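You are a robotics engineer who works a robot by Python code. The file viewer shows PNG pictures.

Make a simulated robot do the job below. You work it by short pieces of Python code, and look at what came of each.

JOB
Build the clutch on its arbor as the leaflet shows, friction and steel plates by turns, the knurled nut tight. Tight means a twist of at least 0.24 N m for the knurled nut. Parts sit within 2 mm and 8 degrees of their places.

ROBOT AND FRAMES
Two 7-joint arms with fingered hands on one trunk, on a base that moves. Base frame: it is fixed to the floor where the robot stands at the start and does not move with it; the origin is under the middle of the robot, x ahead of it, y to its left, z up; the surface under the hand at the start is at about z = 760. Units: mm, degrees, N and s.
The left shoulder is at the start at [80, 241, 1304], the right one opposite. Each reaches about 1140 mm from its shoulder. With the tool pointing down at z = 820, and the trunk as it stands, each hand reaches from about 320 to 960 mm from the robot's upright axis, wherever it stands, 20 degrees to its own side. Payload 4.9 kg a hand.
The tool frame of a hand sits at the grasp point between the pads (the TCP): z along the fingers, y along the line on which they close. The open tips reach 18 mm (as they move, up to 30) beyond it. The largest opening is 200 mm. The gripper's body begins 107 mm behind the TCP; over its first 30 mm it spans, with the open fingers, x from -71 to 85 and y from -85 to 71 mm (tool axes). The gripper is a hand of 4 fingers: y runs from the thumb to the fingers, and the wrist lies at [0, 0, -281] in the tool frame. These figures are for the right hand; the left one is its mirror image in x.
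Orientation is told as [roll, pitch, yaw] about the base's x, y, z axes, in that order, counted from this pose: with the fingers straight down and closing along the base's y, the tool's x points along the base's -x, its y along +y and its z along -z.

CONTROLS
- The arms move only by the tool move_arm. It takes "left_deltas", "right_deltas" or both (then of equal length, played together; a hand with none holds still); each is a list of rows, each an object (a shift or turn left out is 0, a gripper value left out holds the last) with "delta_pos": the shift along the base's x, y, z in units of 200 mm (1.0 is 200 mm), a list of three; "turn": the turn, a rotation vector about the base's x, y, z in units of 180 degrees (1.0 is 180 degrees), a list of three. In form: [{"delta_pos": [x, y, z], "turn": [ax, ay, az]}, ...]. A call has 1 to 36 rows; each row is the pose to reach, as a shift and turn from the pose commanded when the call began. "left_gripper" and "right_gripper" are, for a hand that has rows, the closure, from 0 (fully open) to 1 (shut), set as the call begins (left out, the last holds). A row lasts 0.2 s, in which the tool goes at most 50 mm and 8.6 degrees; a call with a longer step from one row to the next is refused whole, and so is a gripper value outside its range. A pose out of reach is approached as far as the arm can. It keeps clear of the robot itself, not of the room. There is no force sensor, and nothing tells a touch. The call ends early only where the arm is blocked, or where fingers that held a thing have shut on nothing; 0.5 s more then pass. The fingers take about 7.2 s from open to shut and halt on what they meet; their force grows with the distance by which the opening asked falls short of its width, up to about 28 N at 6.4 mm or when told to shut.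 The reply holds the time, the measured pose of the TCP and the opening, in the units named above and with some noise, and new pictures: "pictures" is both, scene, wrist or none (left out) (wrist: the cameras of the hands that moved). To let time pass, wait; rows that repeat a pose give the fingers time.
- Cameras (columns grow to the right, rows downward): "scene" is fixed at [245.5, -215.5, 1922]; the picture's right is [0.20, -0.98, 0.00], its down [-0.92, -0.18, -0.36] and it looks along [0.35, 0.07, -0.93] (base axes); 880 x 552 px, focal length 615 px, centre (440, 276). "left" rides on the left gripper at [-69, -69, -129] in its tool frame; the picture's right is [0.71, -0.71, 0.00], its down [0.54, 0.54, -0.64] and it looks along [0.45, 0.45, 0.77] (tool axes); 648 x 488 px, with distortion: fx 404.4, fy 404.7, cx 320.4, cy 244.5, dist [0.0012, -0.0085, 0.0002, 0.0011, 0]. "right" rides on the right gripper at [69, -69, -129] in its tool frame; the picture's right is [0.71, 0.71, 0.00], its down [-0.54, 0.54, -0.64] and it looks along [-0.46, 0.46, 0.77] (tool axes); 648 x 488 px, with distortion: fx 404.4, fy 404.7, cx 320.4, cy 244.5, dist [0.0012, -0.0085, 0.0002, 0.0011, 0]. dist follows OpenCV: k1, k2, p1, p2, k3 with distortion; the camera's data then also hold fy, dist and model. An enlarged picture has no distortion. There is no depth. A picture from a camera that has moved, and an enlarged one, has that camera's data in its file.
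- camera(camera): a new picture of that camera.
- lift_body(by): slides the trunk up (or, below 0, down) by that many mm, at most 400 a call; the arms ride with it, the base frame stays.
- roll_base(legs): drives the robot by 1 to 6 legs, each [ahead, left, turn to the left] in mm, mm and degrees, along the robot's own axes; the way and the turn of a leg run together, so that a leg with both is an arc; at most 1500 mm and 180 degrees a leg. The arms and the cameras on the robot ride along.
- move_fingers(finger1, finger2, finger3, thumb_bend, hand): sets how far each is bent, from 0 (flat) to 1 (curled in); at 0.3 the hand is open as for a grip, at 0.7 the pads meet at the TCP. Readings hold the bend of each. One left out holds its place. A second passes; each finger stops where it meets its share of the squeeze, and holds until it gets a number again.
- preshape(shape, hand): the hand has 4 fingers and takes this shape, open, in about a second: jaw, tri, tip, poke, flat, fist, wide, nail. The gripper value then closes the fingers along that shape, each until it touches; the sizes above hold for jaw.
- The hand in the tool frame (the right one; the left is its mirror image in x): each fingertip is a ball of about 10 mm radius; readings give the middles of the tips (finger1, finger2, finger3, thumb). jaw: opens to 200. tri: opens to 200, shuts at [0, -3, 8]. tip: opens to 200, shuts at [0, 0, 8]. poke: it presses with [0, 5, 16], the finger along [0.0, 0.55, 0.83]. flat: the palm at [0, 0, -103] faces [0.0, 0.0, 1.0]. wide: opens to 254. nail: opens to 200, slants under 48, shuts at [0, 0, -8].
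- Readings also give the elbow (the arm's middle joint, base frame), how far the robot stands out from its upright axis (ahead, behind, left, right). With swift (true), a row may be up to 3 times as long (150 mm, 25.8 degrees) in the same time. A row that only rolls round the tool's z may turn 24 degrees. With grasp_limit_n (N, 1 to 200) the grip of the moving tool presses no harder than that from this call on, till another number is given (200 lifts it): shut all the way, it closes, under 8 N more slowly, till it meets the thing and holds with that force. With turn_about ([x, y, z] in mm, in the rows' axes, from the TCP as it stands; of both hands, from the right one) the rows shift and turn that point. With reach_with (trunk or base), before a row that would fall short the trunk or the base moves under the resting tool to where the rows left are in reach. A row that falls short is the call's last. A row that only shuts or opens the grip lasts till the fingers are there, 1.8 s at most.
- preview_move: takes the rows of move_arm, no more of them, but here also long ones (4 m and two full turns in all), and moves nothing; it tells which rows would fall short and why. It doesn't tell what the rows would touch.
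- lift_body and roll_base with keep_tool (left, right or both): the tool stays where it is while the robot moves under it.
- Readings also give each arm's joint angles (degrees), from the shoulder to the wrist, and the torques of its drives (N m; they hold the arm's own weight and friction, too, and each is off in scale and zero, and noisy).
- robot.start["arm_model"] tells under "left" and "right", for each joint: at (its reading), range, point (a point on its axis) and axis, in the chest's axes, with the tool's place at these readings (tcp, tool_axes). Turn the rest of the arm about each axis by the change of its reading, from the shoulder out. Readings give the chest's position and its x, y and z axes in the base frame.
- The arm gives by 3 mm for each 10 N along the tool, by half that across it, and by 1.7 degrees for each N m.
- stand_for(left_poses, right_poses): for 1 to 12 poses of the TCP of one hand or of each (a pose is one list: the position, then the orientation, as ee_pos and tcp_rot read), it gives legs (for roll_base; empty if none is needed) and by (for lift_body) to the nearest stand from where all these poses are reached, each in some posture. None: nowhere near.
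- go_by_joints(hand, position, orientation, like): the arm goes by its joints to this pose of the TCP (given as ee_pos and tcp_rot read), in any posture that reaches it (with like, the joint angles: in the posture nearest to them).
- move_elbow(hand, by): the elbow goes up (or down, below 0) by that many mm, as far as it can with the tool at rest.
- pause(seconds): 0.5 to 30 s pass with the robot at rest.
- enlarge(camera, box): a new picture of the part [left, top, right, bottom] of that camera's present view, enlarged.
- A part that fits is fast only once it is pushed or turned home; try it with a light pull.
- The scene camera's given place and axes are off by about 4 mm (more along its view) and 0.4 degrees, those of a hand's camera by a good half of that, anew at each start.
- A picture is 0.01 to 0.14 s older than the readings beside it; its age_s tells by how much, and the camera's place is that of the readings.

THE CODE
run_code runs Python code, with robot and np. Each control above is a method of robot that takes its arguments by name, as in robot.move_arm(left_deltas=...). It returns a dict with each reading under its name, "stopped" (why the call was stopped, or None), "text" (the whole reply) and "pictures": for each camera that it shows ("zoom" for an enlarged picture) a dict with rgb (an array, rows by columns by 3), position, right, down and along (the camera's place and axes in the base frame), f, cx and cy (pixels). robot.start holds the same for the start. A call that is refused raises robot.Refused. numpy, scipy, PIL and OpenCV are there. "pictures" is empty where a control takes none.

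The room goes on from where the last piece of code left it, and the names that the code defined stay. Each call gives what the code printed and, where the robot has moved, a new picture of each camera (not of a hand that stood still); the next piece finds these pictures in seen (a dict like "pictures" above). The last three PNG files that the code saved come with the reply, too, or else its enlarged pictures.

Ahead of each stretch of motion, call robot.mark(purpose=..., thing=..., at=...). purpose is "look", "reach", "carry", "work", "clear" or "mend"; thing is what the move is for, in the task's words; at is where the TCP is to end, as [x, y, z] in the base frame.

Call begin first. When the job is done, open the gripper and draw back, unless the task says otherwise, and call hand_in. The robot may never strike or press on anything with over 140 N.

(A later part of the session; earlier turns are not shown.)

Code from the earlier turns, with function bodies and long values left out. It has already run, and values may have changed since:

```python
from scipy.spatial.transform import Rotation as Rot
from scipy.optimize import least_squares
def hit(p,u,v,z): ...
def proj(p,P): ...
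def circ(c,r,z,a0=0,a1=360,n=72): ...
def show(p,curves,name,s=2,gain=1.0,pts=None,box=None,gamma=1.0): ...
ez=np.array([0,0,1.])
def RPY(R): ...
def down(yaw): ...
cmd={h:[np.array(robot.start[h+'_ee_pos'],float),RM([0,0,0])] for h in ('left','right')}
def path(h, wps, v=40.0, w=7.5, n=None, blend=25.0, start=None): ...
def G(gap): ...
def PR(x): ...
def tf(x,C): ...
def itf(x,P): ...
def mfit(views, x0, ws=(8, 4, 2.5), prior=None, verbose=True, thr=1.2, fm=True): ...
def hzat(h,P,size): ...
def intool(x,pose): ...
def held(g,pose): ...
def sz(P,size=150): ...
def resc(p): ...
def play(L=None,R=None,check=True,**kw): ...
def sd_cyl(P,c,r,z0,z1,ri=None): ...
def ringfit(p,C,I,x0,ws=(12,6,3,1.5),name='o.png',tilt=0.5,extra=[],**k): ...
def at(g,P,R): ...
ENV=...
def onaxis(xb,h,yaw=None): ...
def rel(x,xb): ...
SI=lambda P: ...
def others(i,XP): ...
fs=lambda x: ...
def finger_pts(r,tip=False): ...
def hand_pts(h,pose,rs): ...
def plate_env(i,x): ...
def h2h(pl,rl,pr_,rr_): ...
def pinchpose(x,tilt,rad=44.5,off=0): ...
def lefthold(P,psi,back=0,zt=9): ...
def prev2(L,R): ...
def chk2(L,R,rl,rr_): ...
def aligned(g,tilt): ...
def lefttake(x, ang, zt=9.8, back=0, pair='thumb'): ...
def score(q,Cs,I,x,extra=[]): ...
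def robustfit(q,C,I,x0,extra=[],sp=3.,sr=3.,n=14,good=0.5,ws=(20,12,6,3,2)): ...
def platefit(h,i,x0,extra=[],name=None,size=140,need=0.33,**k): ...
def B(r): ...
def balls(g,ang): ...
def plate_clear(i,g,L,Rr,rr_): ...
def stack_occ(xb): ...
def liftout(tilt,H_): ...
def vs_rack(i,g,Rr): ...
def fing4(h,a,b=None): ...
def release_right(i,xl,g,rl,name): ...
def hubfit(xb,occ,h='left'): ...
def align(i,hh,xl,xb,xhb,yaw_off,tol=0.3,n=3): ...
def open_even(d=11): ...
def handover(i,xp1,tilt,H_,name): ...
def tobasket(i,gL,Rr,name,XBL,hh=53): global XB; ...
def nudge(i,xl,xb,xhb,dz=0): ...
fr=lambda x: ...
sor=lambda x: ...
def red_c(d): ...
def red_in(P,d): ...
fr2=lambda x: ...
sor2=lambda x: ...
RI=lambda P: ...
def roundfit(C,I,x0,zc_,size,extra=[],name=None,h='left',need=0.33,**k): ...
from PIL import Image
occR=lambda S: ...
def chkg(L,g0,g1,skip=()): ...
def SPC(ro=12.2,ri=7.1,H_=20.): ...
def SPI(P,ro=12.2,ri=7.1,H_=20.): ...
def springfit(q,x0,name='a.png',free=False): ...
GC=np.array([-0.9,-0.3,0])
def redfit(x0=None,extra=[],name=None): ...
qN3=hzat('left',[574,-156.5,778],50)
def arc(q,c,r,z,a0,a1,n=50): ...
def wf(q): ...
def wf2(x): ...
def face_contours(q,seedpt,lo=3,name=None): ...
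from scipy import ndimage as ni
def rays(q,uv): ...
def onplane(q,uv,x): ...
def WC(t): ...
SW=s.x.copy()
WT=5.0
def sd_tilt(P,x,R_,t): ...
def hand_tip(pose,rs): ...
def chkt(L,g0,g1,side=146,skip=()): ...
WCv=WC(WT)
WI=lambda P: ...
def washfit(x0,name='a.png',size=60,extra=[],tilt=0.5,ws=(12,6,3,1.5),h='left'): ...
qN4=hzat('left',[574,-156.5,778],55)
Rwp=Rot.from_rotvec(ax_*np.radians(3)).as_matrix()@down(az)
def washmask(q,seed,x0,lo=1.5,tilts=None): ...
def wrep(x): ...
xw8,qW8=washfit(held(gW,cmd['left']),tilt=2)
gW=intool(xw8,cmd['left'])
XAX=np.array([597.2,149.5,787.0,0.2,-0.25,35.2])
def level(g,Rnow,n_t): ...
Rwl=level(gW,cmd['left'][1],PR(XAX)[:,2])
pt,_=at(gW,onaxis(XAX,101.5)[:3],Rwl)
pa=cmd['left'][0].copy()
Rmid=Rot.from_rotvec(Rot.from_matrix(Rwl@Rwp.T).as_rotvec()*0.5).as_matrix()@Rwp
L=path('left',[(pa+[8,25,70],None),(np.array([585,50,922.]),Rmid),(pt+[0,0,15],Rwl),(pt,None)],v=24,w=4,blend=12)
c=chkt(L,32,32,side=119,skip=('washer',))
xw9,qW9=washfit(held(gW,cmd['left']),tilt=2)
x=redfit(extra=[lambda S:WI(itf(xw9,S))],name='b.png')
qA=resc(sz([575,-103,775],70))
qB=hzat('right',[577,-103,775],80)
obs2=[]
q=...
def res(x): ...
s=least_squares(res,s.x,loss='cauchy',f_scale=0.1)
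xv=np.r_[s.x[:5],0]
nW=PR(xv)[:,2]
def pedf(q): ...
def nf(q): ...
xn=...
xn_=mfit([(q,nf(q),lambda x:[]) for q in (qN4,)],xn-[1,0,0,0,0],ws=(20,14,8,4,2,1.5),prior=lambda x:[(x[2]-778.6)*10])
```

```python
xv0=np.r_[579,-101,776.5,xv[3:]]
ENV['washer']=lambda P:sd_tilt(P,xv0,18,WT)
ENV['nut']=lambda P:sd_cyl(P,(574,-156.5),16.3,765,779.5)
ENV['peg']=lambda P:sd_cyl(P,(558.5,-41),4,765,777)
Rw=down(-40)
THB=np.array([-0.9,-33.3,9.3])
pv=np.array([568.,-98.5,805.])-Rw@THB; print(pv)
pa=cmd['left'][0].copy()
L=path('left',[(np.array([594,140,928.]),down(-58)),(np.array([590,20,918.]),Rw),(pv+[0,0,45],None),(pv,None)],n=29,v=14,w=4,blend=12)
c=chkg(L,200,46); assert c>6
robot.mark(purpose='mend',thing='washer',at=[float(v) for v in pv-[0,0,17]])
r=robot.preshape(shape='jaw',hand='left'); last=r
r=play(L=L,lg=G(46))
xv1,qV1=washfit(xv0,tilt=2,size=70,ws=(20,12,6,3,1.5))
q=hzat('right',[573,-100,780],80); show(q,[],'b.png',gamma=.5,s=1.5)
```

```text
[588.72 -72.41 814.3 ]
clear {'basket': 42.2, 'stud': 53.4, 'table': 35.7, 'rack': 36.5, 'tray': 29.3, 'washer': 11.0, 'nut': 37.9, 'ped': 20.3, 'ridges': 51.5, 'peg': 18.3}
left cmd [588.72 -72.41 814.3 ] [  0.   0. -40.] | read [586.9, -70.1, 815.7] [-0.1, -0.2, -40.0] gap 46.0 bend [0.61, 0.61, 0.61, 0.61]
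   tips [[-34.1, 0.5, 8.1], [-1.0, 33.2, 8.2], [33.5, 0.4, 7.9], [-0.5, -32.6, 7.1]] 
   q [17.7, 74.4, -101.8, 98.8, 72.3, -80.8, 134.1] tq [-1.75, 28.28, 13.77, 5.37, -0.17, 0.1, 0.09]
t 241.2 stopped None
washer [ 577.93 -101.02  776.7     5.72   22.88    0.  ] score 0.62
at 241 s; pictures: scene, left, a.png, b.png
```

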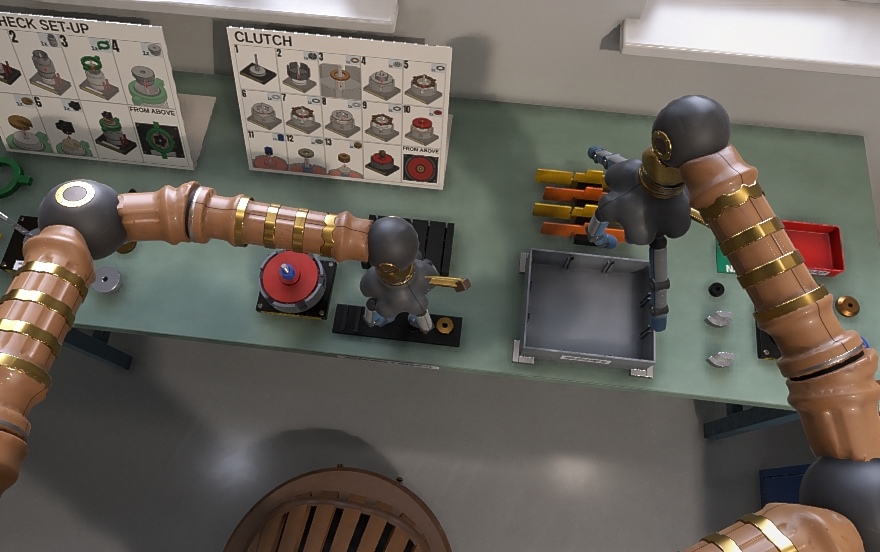

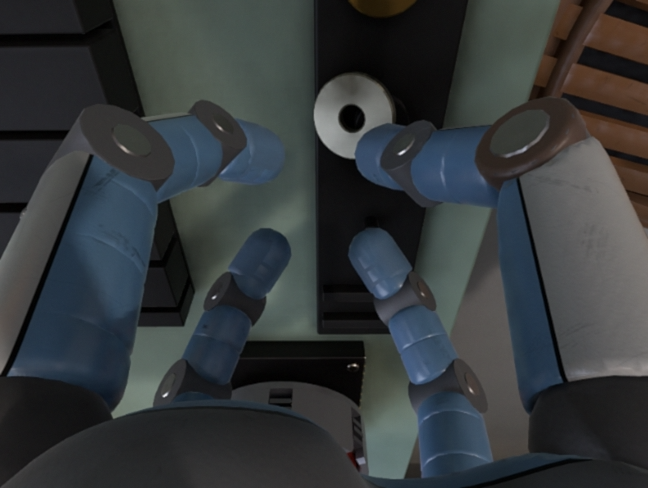

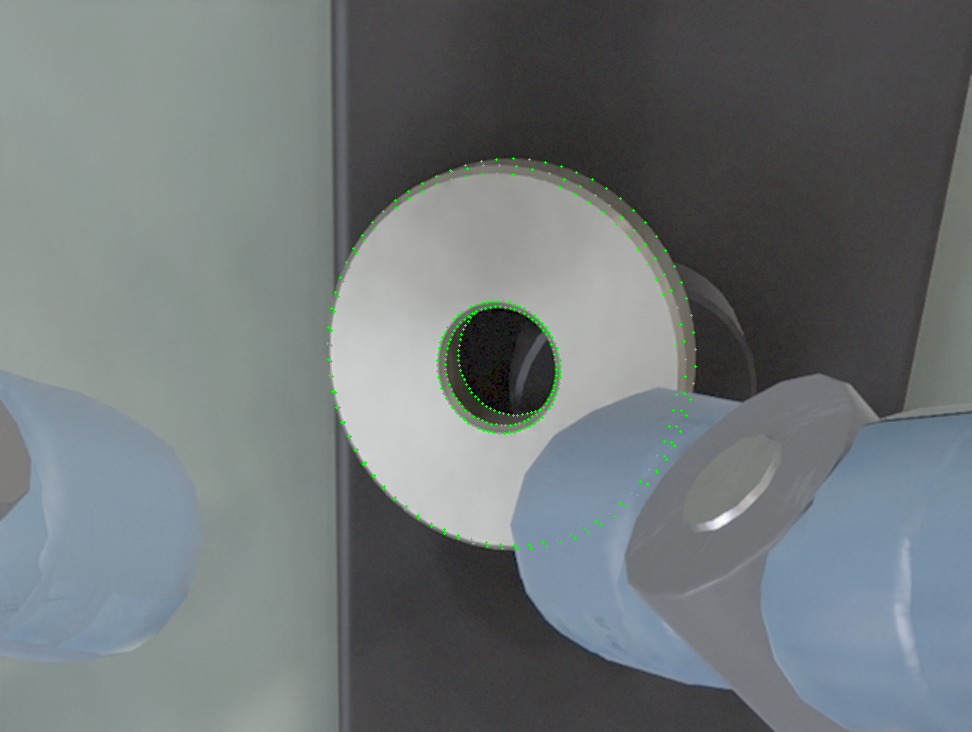

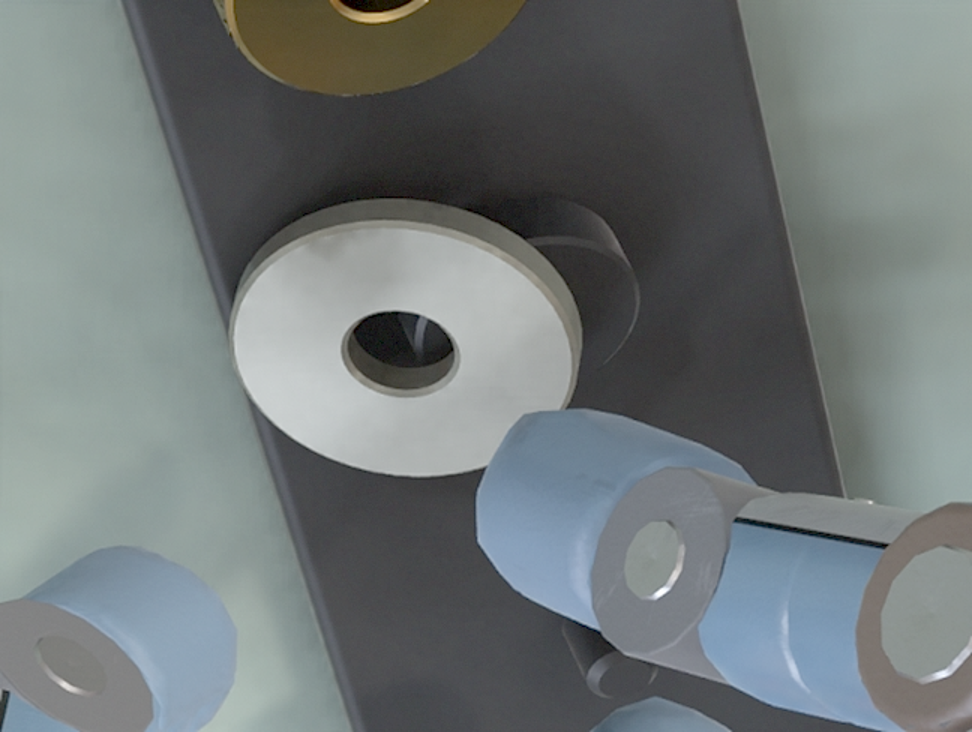

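```python
nW=PR(xv1)[:,2]; uh=-np.r_[nW[:2],0]/np.linalg.norm(nW[:2])
def tp(u_,z): p=np.r_[xv1[:2],0]+uh*u_-Rw@np.r_[THB[:2],0]; p[2]=z; return (p,Rw)
L=[tp(9,809),tp(8.2,804),tp(8.4,801.3),tp(9.6,800.2),tp(11,799.1),tp(12.2,798.1),tp(12.6,797.5)]
chkg(L,46,46)
r=play(L=L)
x0=np.r_[576.1,-100.55,777.7,0,0,0]
q=hzat('left',x0[:3],70); u,v=proj(q,x0[:3]+[11,-3,0])[0]
x=washmask(q,(int(u),int(v)),x0,tilts=[(0,0),(3,12)])
xv2,qV2=washfit(x,tilt=2,size=70)
q=hzat('right',[573,-100,780],80); show(q,[],'b.png',gamma=.5,s=1.5)
```

```text
clear {'table': 18.9, 'rack': 28.0, 'tray': 12.5, 'washer': -5.8, 'nut': 26.3, 'ped': 3.5, 'ridges': 39.7, 'peg': 2.0}
left cmd [586.42 -71.87 797.5 ] [  0.   0. -40.] | read [583.5, -70.2, 800.3] [-0.2, -0.3, -40.0] gap 46.4 bend [0.61, 0.61, 0.61, 0.61]
   tips [[-34.1, 0.5, 8.1], [-1.0, 33.2, 8.2], [33.5, 0.4, 7.9], [-0.5, -32.6, 7.1]] 
   q [17.8, 73.0, -102.6, 98.3, 70.9, -80.1, 134.1] tq [-2.12, 26.61, 13.07, 4.64, 0.05, 0.06, 0.0]
t 243.0 stopped None
61.47 [ 592.05 -154.1   879.57    3.95  -60.06    0.  ]
71.92 [ 590.93 -130.93  858.84  -17.19  -22.64    0.  ]
washer [ 592.7  -152.09  879.72    2.7   -62.36   -0.  ] score 0.1
at 243 s; pictures: scene, left, a.png, b.png
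```

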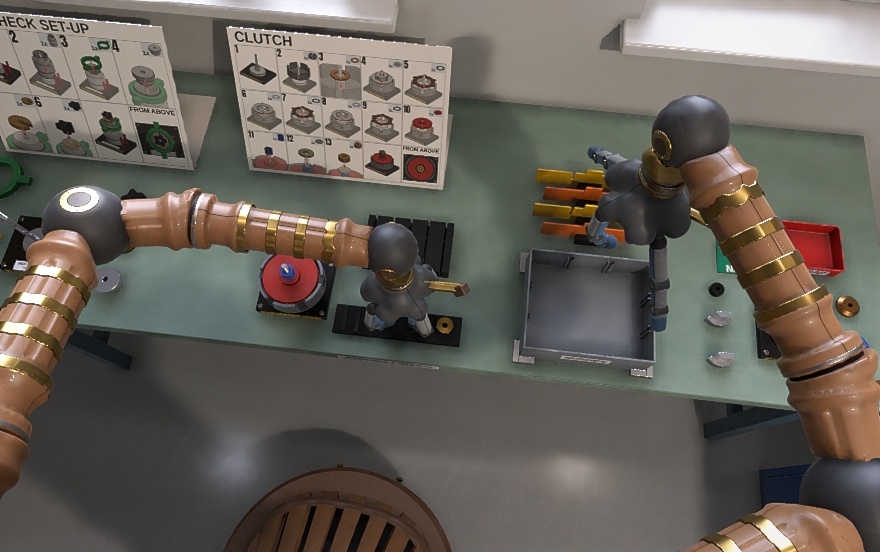

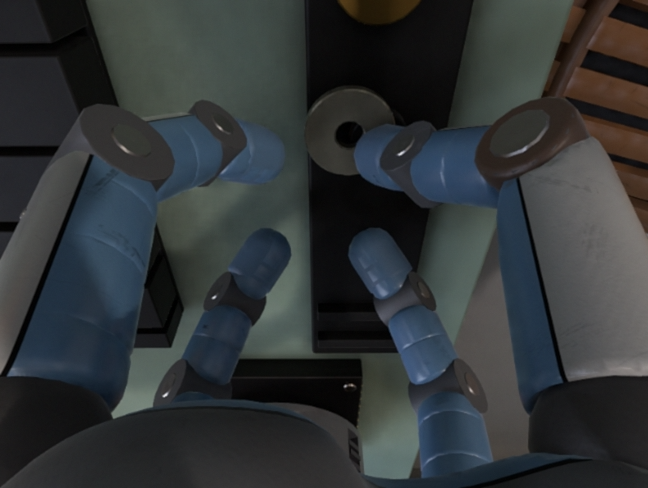

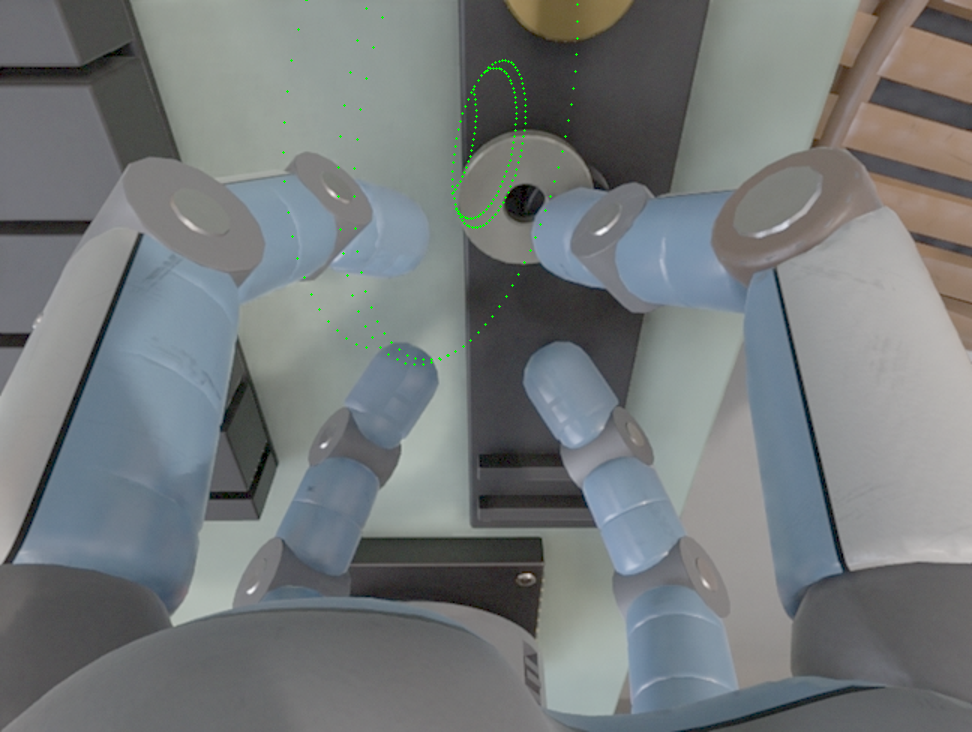

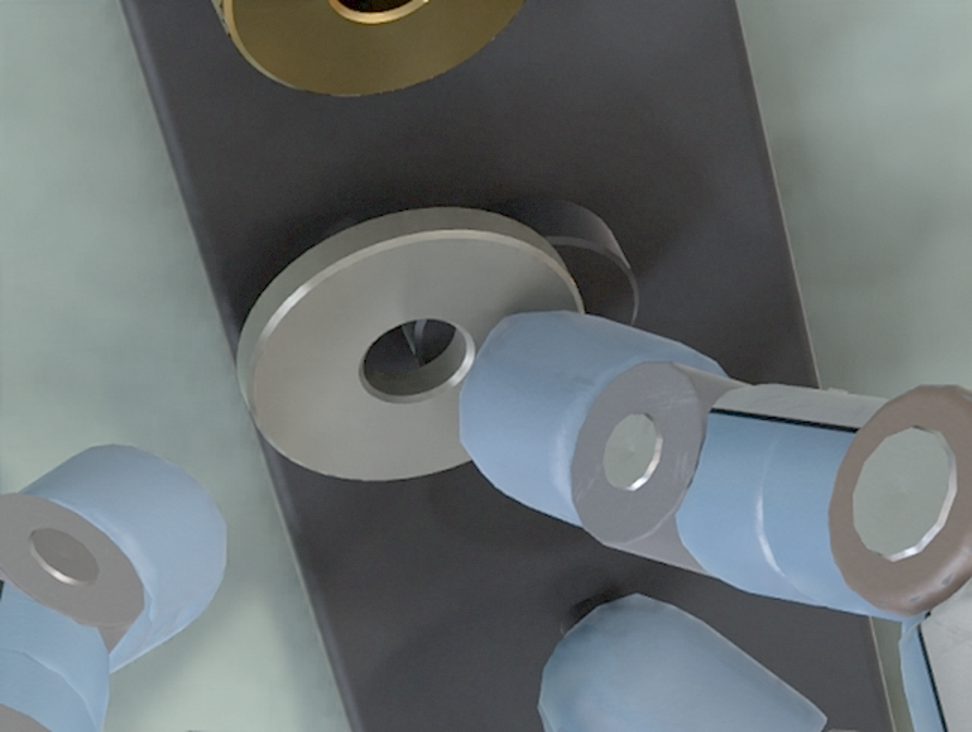

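```python
xv2,qV2=washfit(np.r_[576.6,-100.55,777.7,0,0,0],tilt=1,size=70,ws=(16,10,5,2.5,1.5))
print('peg top',[hit(qW8,751/1.5,678/1.5,z) for z in (772,774,776)],[hit(qB,679/1.5,716/1.5,z)-np.r_[SW[7:9],0] for z in (772,774,776)],'base',hit(qW8,754/1.5,612/1.5,764.6))
```

```text
washer [ 577.37 -100.65  777.2     0.14   -0.23   -0.  ] score 0.59
peg top [array([560.12, -36.49, 772.  ]), array([559.69, -38.48, 774.  ]), array([559.27, -40.47, 776.  ])] [array([558.4 , -36.57, 772.  ]), array([558.86, -38.82, 774.  ]), array([559.33, -41.08, 776.  ])] base [558.11 -38.67 764.6 ]
at 243 s; pictures: a.png
```

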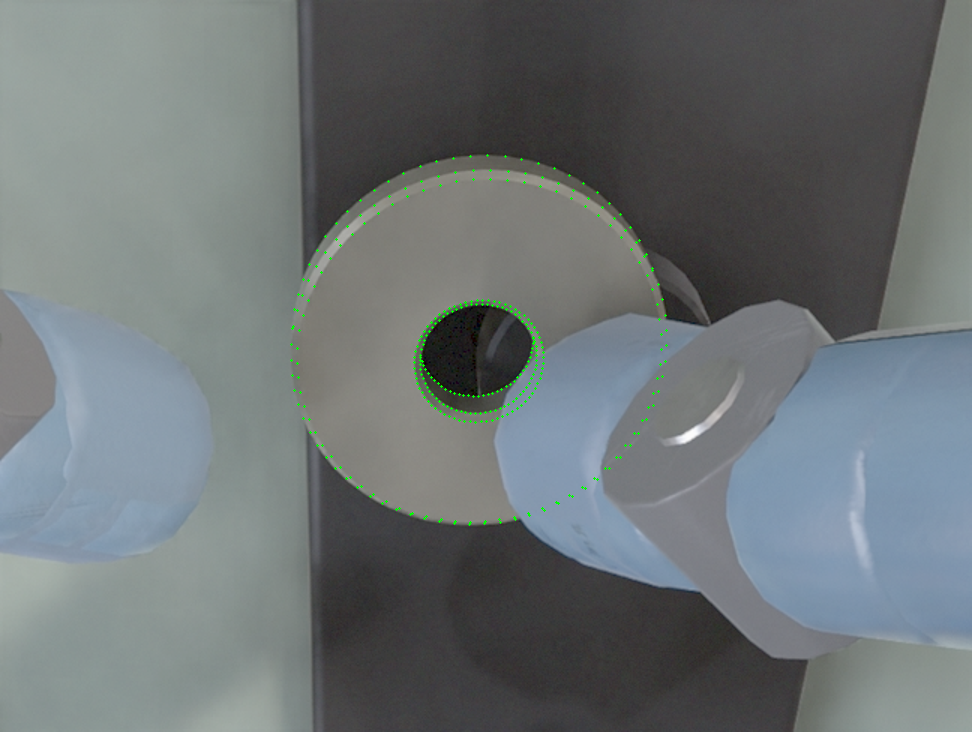

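```python
pa=cmd['left'][0].copy()
r=play(L=[(pa+uh*d+[0,0,-0.3],Rw) for d in (1,2.8,4.8,6.6,8.0)])
xv3,qV3=washfit(xv2+np.r_[uh*7.5,0,0,0],tilt=1,size=70,ws=(16,10,5,2.5,1.5))
q=hzat('right',[573,-100,780],80); show(q,[],'b.png',gamma=.5,s=1.5)
```

```text
left cmd [578.66 -69.93 797.2 ] [  0.   0. -40.] | read [577.4, -68.3, 800.7] [-0.2, -0.3, -39.9] gap 45.5 bend [0.61, 0.61, 0.61, 0.61]
   tips [[-34.1, 0.5, 8.1], [-1.0, 33.2, 8.2], [33.5, 0.4, 7.9], [0.5, -33.2, 7.9]] 
   q [18.2, 73.5, -103.4, 99.6, 70.9, -79.7, 135.1] tq [-1.27, 26.28, 11.9, 6.03, 0.03, -0.05, 0.07]
t 244.4 stopped None
washer [570.4  -97.84 774.64   8.73   5.96   0.  ] score 0.11
at 244 s; pictures: scene, left, a.png, b.png
```

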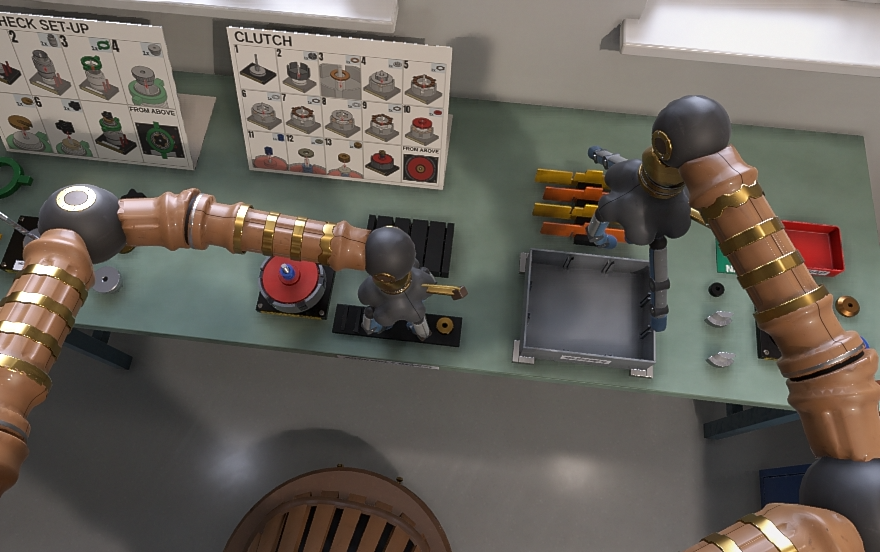

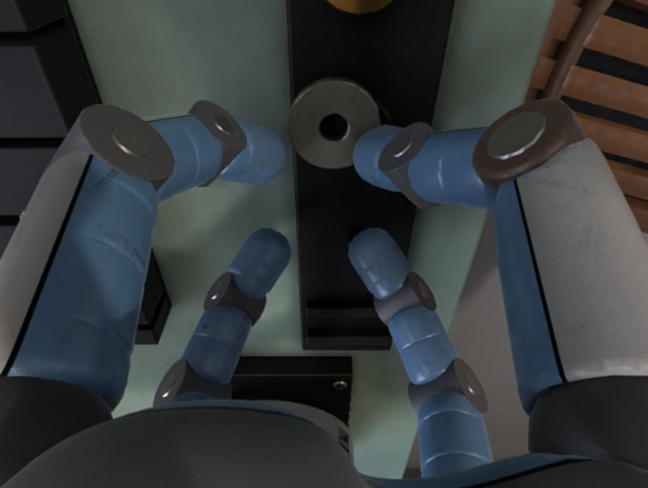

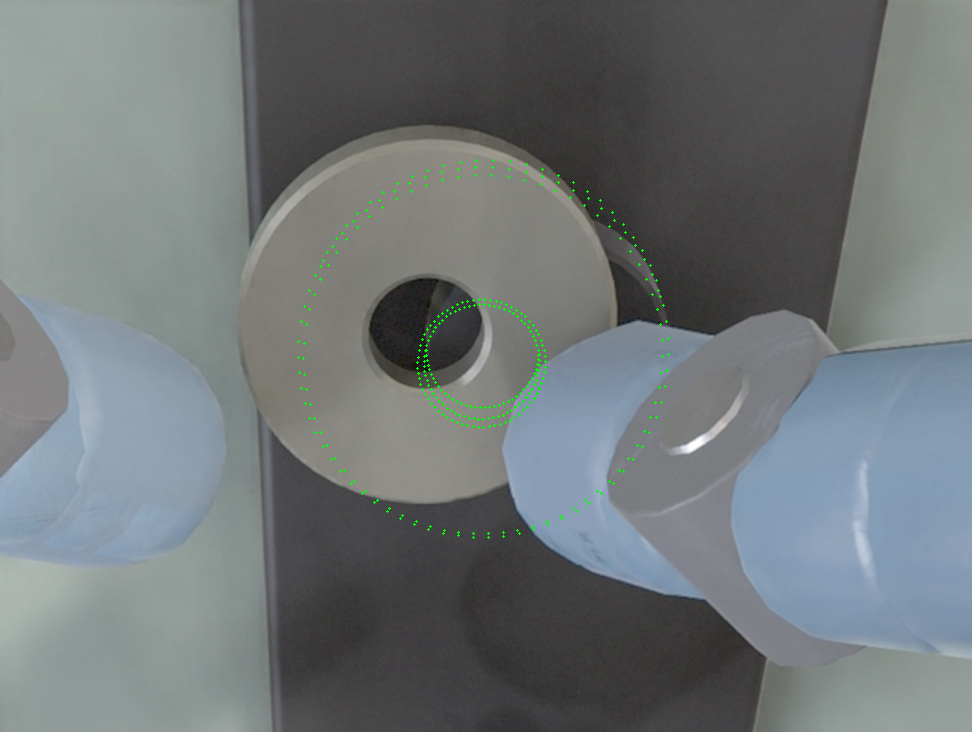

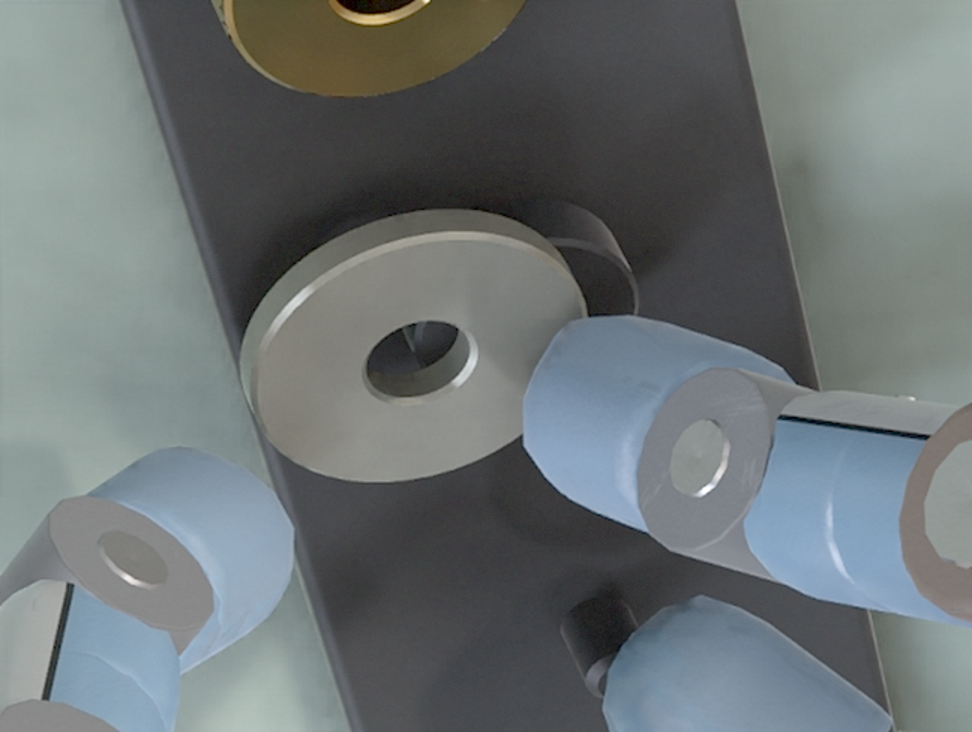

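```python
xv3,qV3=washfit(np.r_[575.3,-100.8,777.,0,0,0],tilt=1,size=70,ws=(16,10,5,2.5,1.5),name=None)
qR=hzat('right',[573,-100,776],60)
xR=ringfit(qR,WCv,WI,np.r_[578.5,-100.5,777,0,0,0],ws=(20,10,5,2.5,1.5),name=None,tilt=1)
def pf(q,a0,a1,z): return lambda x:[circ(x[:2],x[2],z,a0,a1,30),circ(x[:2],x[2],z-8,200,260,20)]
show(qR,[tf(xR,c) for c in WCv[:2]]+[circ(xR[:2]+[-12,2.6],11.7,xR[2]-5.3),circ(xR[:2]+[-12,2.6],11.7,xR[2]-13)],'b.png',gamma=.35,s=1.5)
tb=cmd['left'][0]+Rw@THB
show(qV3,[tf(xv3,c) for c in WCv[:2]]+[circ(xv3[:2]+[-12,2.6],11.7,xv3[2]-5.3),circ(xv3[:2]+[-12,2.6],11.7,xv3[2]-13)],'a.png',gamma=.35,s=1.5)
print('thumb - washer',tb-xv3[:3])
```

```text
washer [ 576.13 -101.11  776.69    0.16   -0.57   -0.  ] score 0.67
fit [ 579.43 -101.52  778.42   -0.04   -0.47   -0.  ] n 322 med 0.27 
  sd [0.03 0.18 0.18 0.05 0.06 0.02]
thumb - washer [-18.19   5.08  11.21]
at 244 s; pictures: b.png, a.png
```

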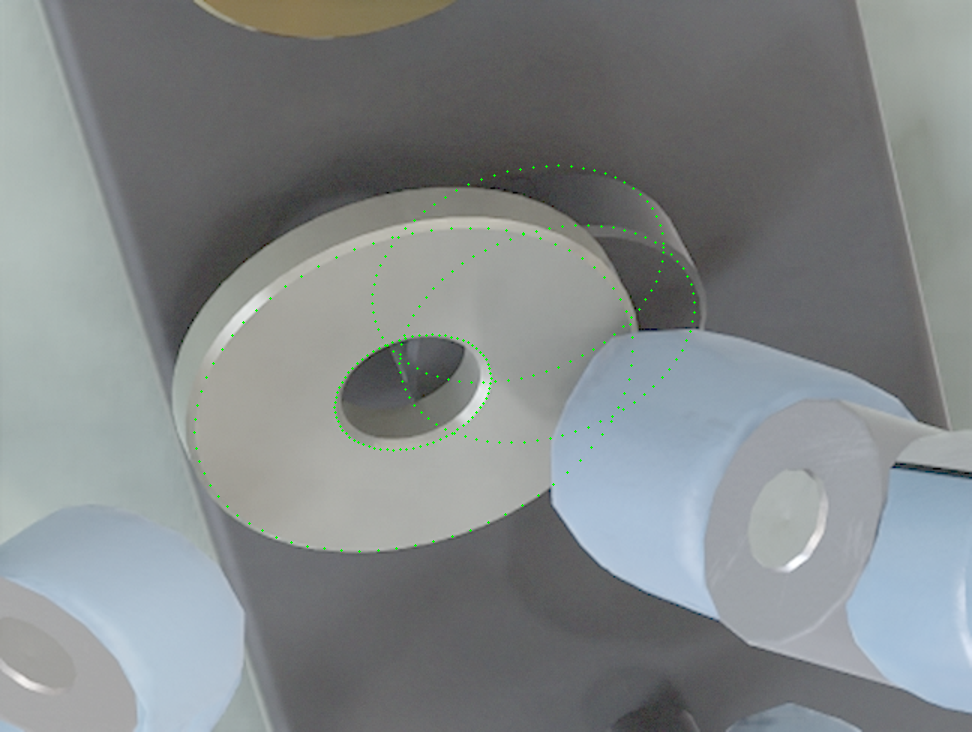

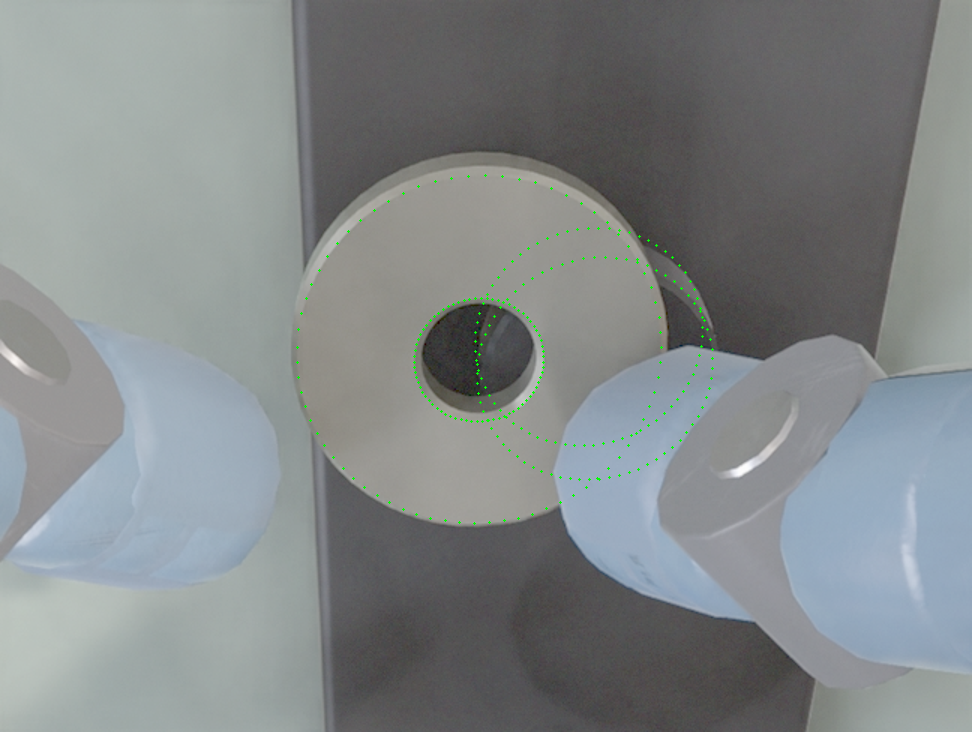

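```python
cw=np.array([576.8,-100.8,777.4]); dh=-uh; ax_=np.cross(ez,dh); azd=np.degrees(np.arctan2(dh[1],dh[0])); print(azd)
F1B=np.array([-34.2,-0.3,9.3])
tb0=cmd['left'][0]+Rw@THB; tb1=cw+uh*15.0; tb1[2]=789.0
def lean(t,tb):
    Rr=Rot.from_rotvec(ax_*np.radians(12*t)).as_matrix()@down(-40+(azd-45+40)*t); return (tb-Rr@THB,Rr)
L=[lean(0,np.r_[tb0[:2]*.8+tb1[:2]*.2,789.0]),lean(.1,np.r_[tb0[:2]*.3+tb1[:2]*.7,789.0])]+[lean(t,tb1) for t in (.3,.55,.78,.93,1)]
for q in L: print(q[0]+q[1]@F1B-cw)
chkg(L,46,46,skip=('washer',))
r=play(L=L)
xv4,qV4=washfit(np.r_[cw,0,1,0],tilt=1,size=80,ws=(16,10,5,2.5,1.5))
Rr=cmd['left'][1]; print('thumb',cmd['left'][0]+Rr@THB-xv4[:3],'f1',cmd['left'][0]+Rr@F1B-xv4[:3])
q=hzat('right',[578,-100,780],80); show(q,[],'b.png',gamma=.5,s=1.5)
```

```text
-14.028199715354736
[28.72  8.42 11.6 ]
[30.97  6.3  10.66]
[32.23  2.87  8.73]
[31.8  -0.97  6.27]
[31.   -4.44  3.99]
[30.28 -6.66  2.53]
[29.89 -7.69  1.85]
clear {'table': 10.1, 'rack': 12.8, 'tray': 7.1, 'nut': 27.6, 'ped': 4.3, 'ridges': 38.3, 'peg': 2.3}
left cmd [591.73 -79.6  793.33] [ -8.55   8.45 -59.66] | read [589.9, -78.5, 794.6] [-8.9, 8.6, -59.6] gap 46.1 bend [0.61, 0.61, 0.61, 0.61]
   tips [[-34.1, 0.5, 8.1], [-1.0, 33.2, 8.2], [33.5, 0.4, 7.9], [-0.3, -33.2, 7.3]] 
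   q [12.1, 73.4, -100.7, 84.7, 84.9, -83.8, 105.2] tq [-2.11, 29.14, 11.67, 4.37, 0.0, 0.05, 0.07]
t 246.0 stopped None
washer [ 576.4  -100.51  777.61    0.26   -0.82   -0.  ] score 0.64
thumb [-14.16   3.35  11.39] f1 [30.28 -7.97  1.64]
at 246 s; pictures: scene, left, a.png, b.png
```

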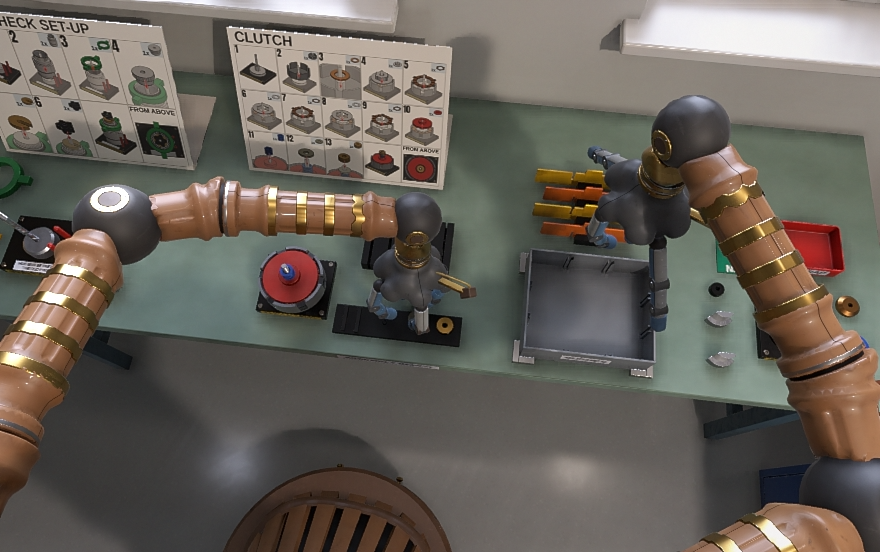

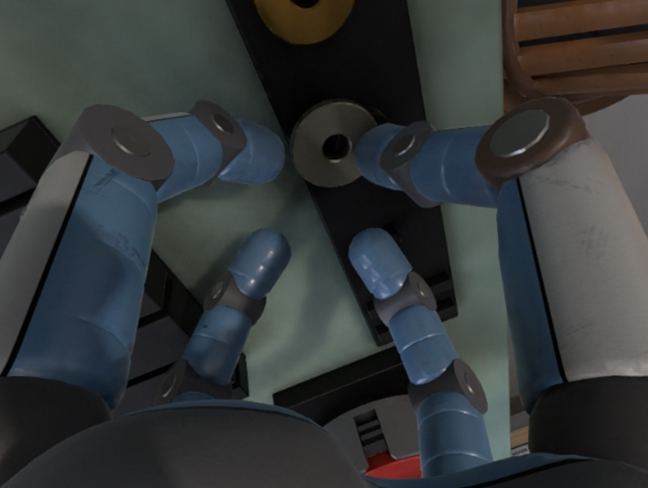

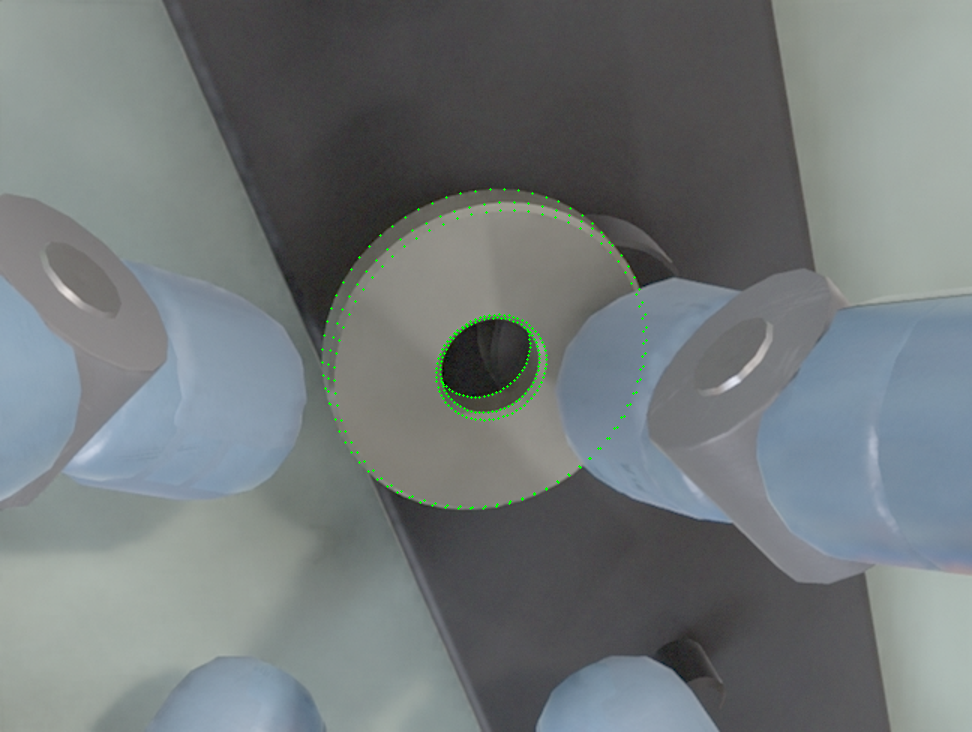

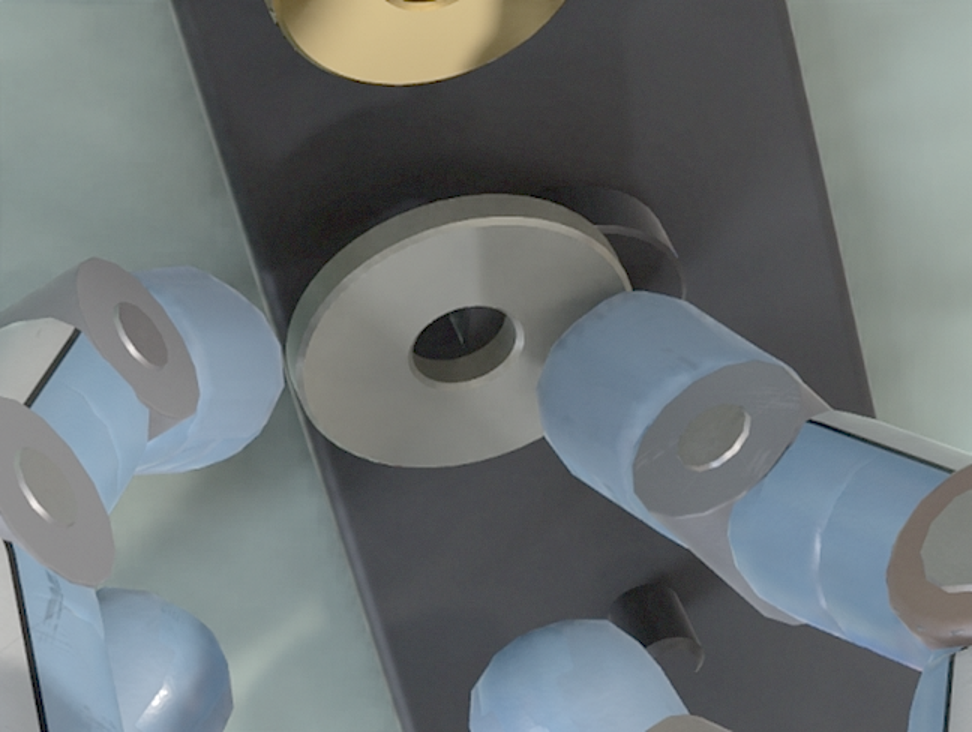

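```python
pa,Rr=cmd['left'][0].copy(),cmd['left'][1].copy()
L=[(pa+uh*d+[0,0,z],Rr) for d,z in ((1.5,.5),(3.5,.6),(6,.6),(8.5,.8),(11,1.1),(12.5,1.3))]
chkg(L,46,46,skip=('washer',))
r=play(L=L)
qR=hzat('right',[570,-100,776],70); show(qR,[],'b.png',gamma=.4,s=1.5)
xv5,qV5=washfit(xv4+np.r_[uh*9.5,0,0,0],tilt=1,size=80,ws=(24,16,10,5,2.5,1.5))
```

```text
clear {'table': 10.6, 'rack': 14.2, 'tray': 4.7, 'nut': 20.2, 'ped': 4.9, 'ridges': 38.9, 'peg': 3.1}
left cmd [579.6  -76.57 794.63] [ -8.55   8.45 -59.66] | read [578.0, -74.2, 796.7] [-8.6, 8.5, -59.9] gap 46.1 bend [0.6, 0.61, 0.61, 0.61]
   tips [[-33.9, 1.1, 8.4], [-1.0, 33.2, 8.2], [33.5, 0.4, 7.9], [-0.3, -33.2, 7.3]] 
   q [13.1, 73.3, -101.1, 87.3, 84.1, -84.0, 106.7] tq [-2.25, 29.04, 13.1, 4.89, 0.5, -0.26, -0.01]
t 247.6 stopped None
washer [571.57 -99.61 778.17   3.3   14.15  -0.  ] score 0.61
at 248 s; pictures: scene, left, b.png, a.png
```

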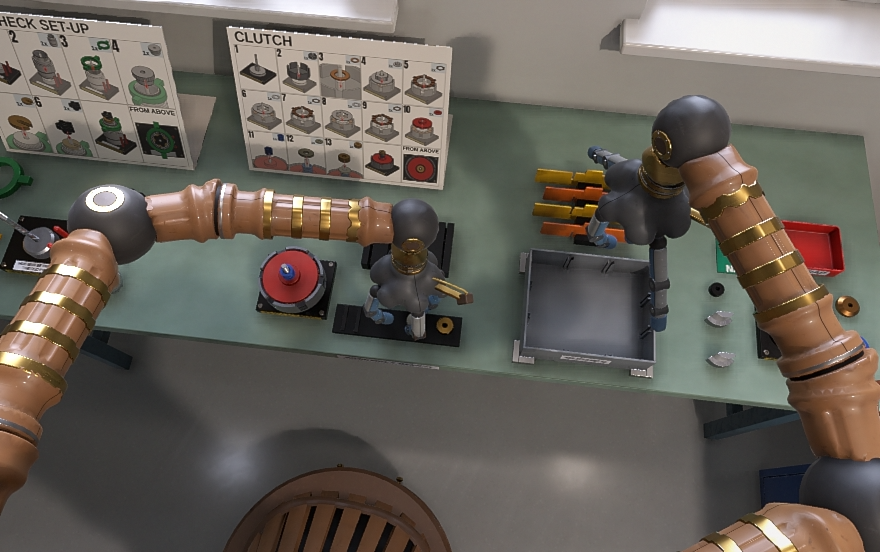

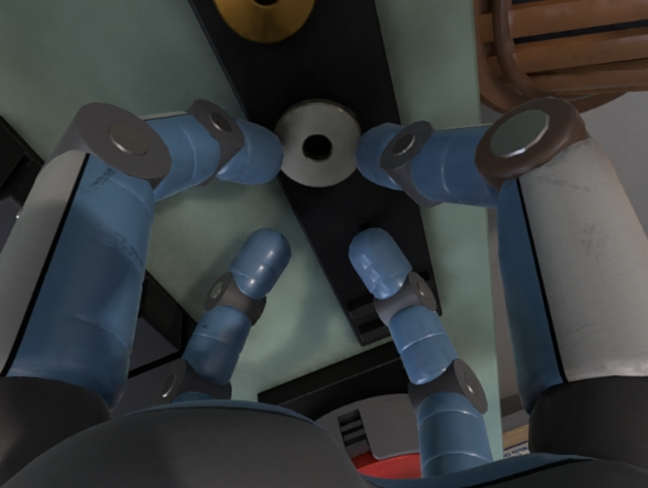

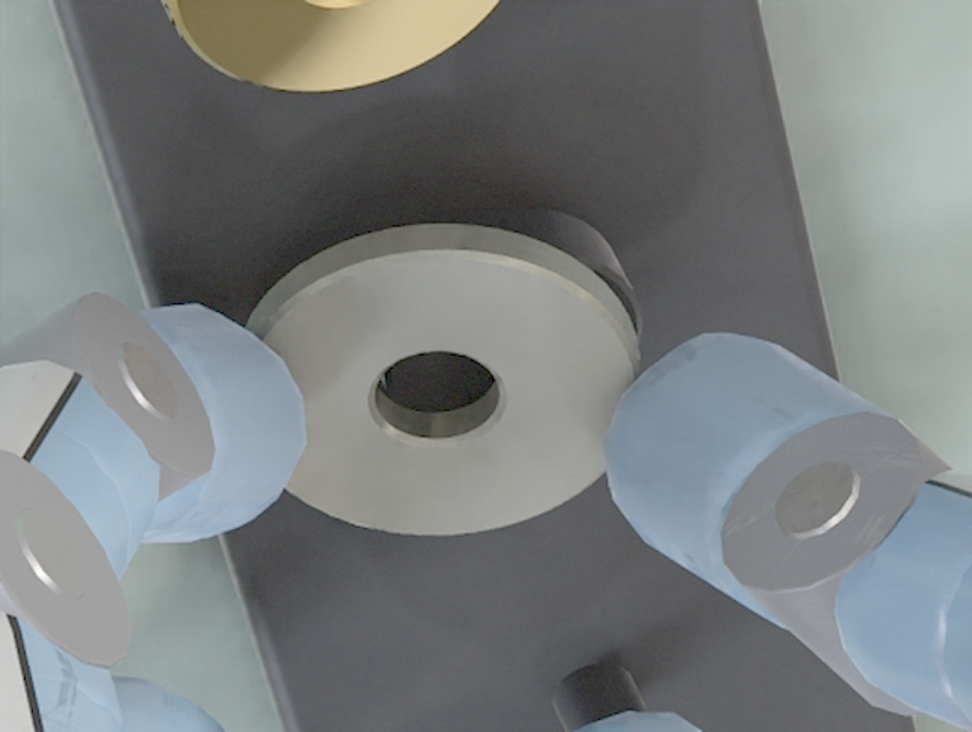

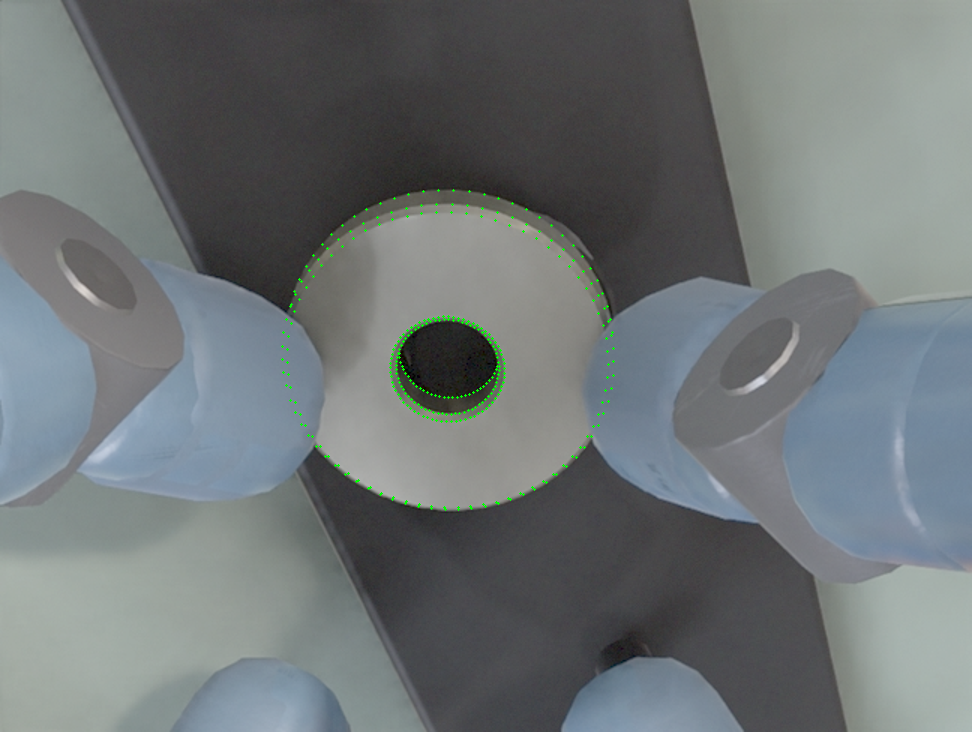

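```python
pa,Rr=cmd['left'][0].copy(),cmd['left'][1].copy()
Rw=down(-45)
L=[(pa+[0,0,z]-uh*d,Rr) for z,d in ((1.5,0.3),(3.5,.5),(6,.8),(9.5,1.8),(14,2.5))]
ph=np.array([570.5,-99.3,803.])-Rw@GC
L+=path('left',[(ph+[2,3,3],Rw),(ph,None)],v=8,w=4,blend=2,start=L[-1])
ENV['washer']=lambda P:sd_cyl(P,(570.5,-99.3),18,772.6,777.6)
chkg(L[5:],46,46)
r=play(L=L)
xv6,qV6=washfit(np.r_[570.5,-99.3,777.6,0,0,0],tilt=1,size=70,ws=(24,16,10,5,2.5,1.5))
qR=hzat('right',[570,-100,776],70); show(qR,[],'b.png',gamma=.4,s=1.5)
```

```text
clear {'table': 24.4, 'rack': 28.3, 'tray': 18.0, 'washer': 8.7, 'nut': 16.8, 'ped': 15.0, 'ridges': 50.5, 'peg': 16.6}
left cmd [570.08 -98.45 803.  ] [  0.   0. -45.] | read [569.7, -96.9, 804.7] [0.1, 0.0, -45.3] gap 46.2 bend [0.61, 0.61, 0.61, 0.61]
   tips [[-32.3, 0.2, 7.4], [-1.0, 33.2, 8.2], [33.5, 0.4, 7.9], [-0.3, -33.2, 7.3]] 
   q [14.4, 74.0, -102.8, 98.2, 71.8, -79.9, 132.0] tq [-1.29, 27.87, 13.13, 5.33, -0.09, 0.11, -0.01]
t 250.6 stopped None
washer [569.75 -98.16 778.43   0.11  -0.2   -0.  ] score 0.68
at 251 s; pictures: scene, left, a.png, b.png
```

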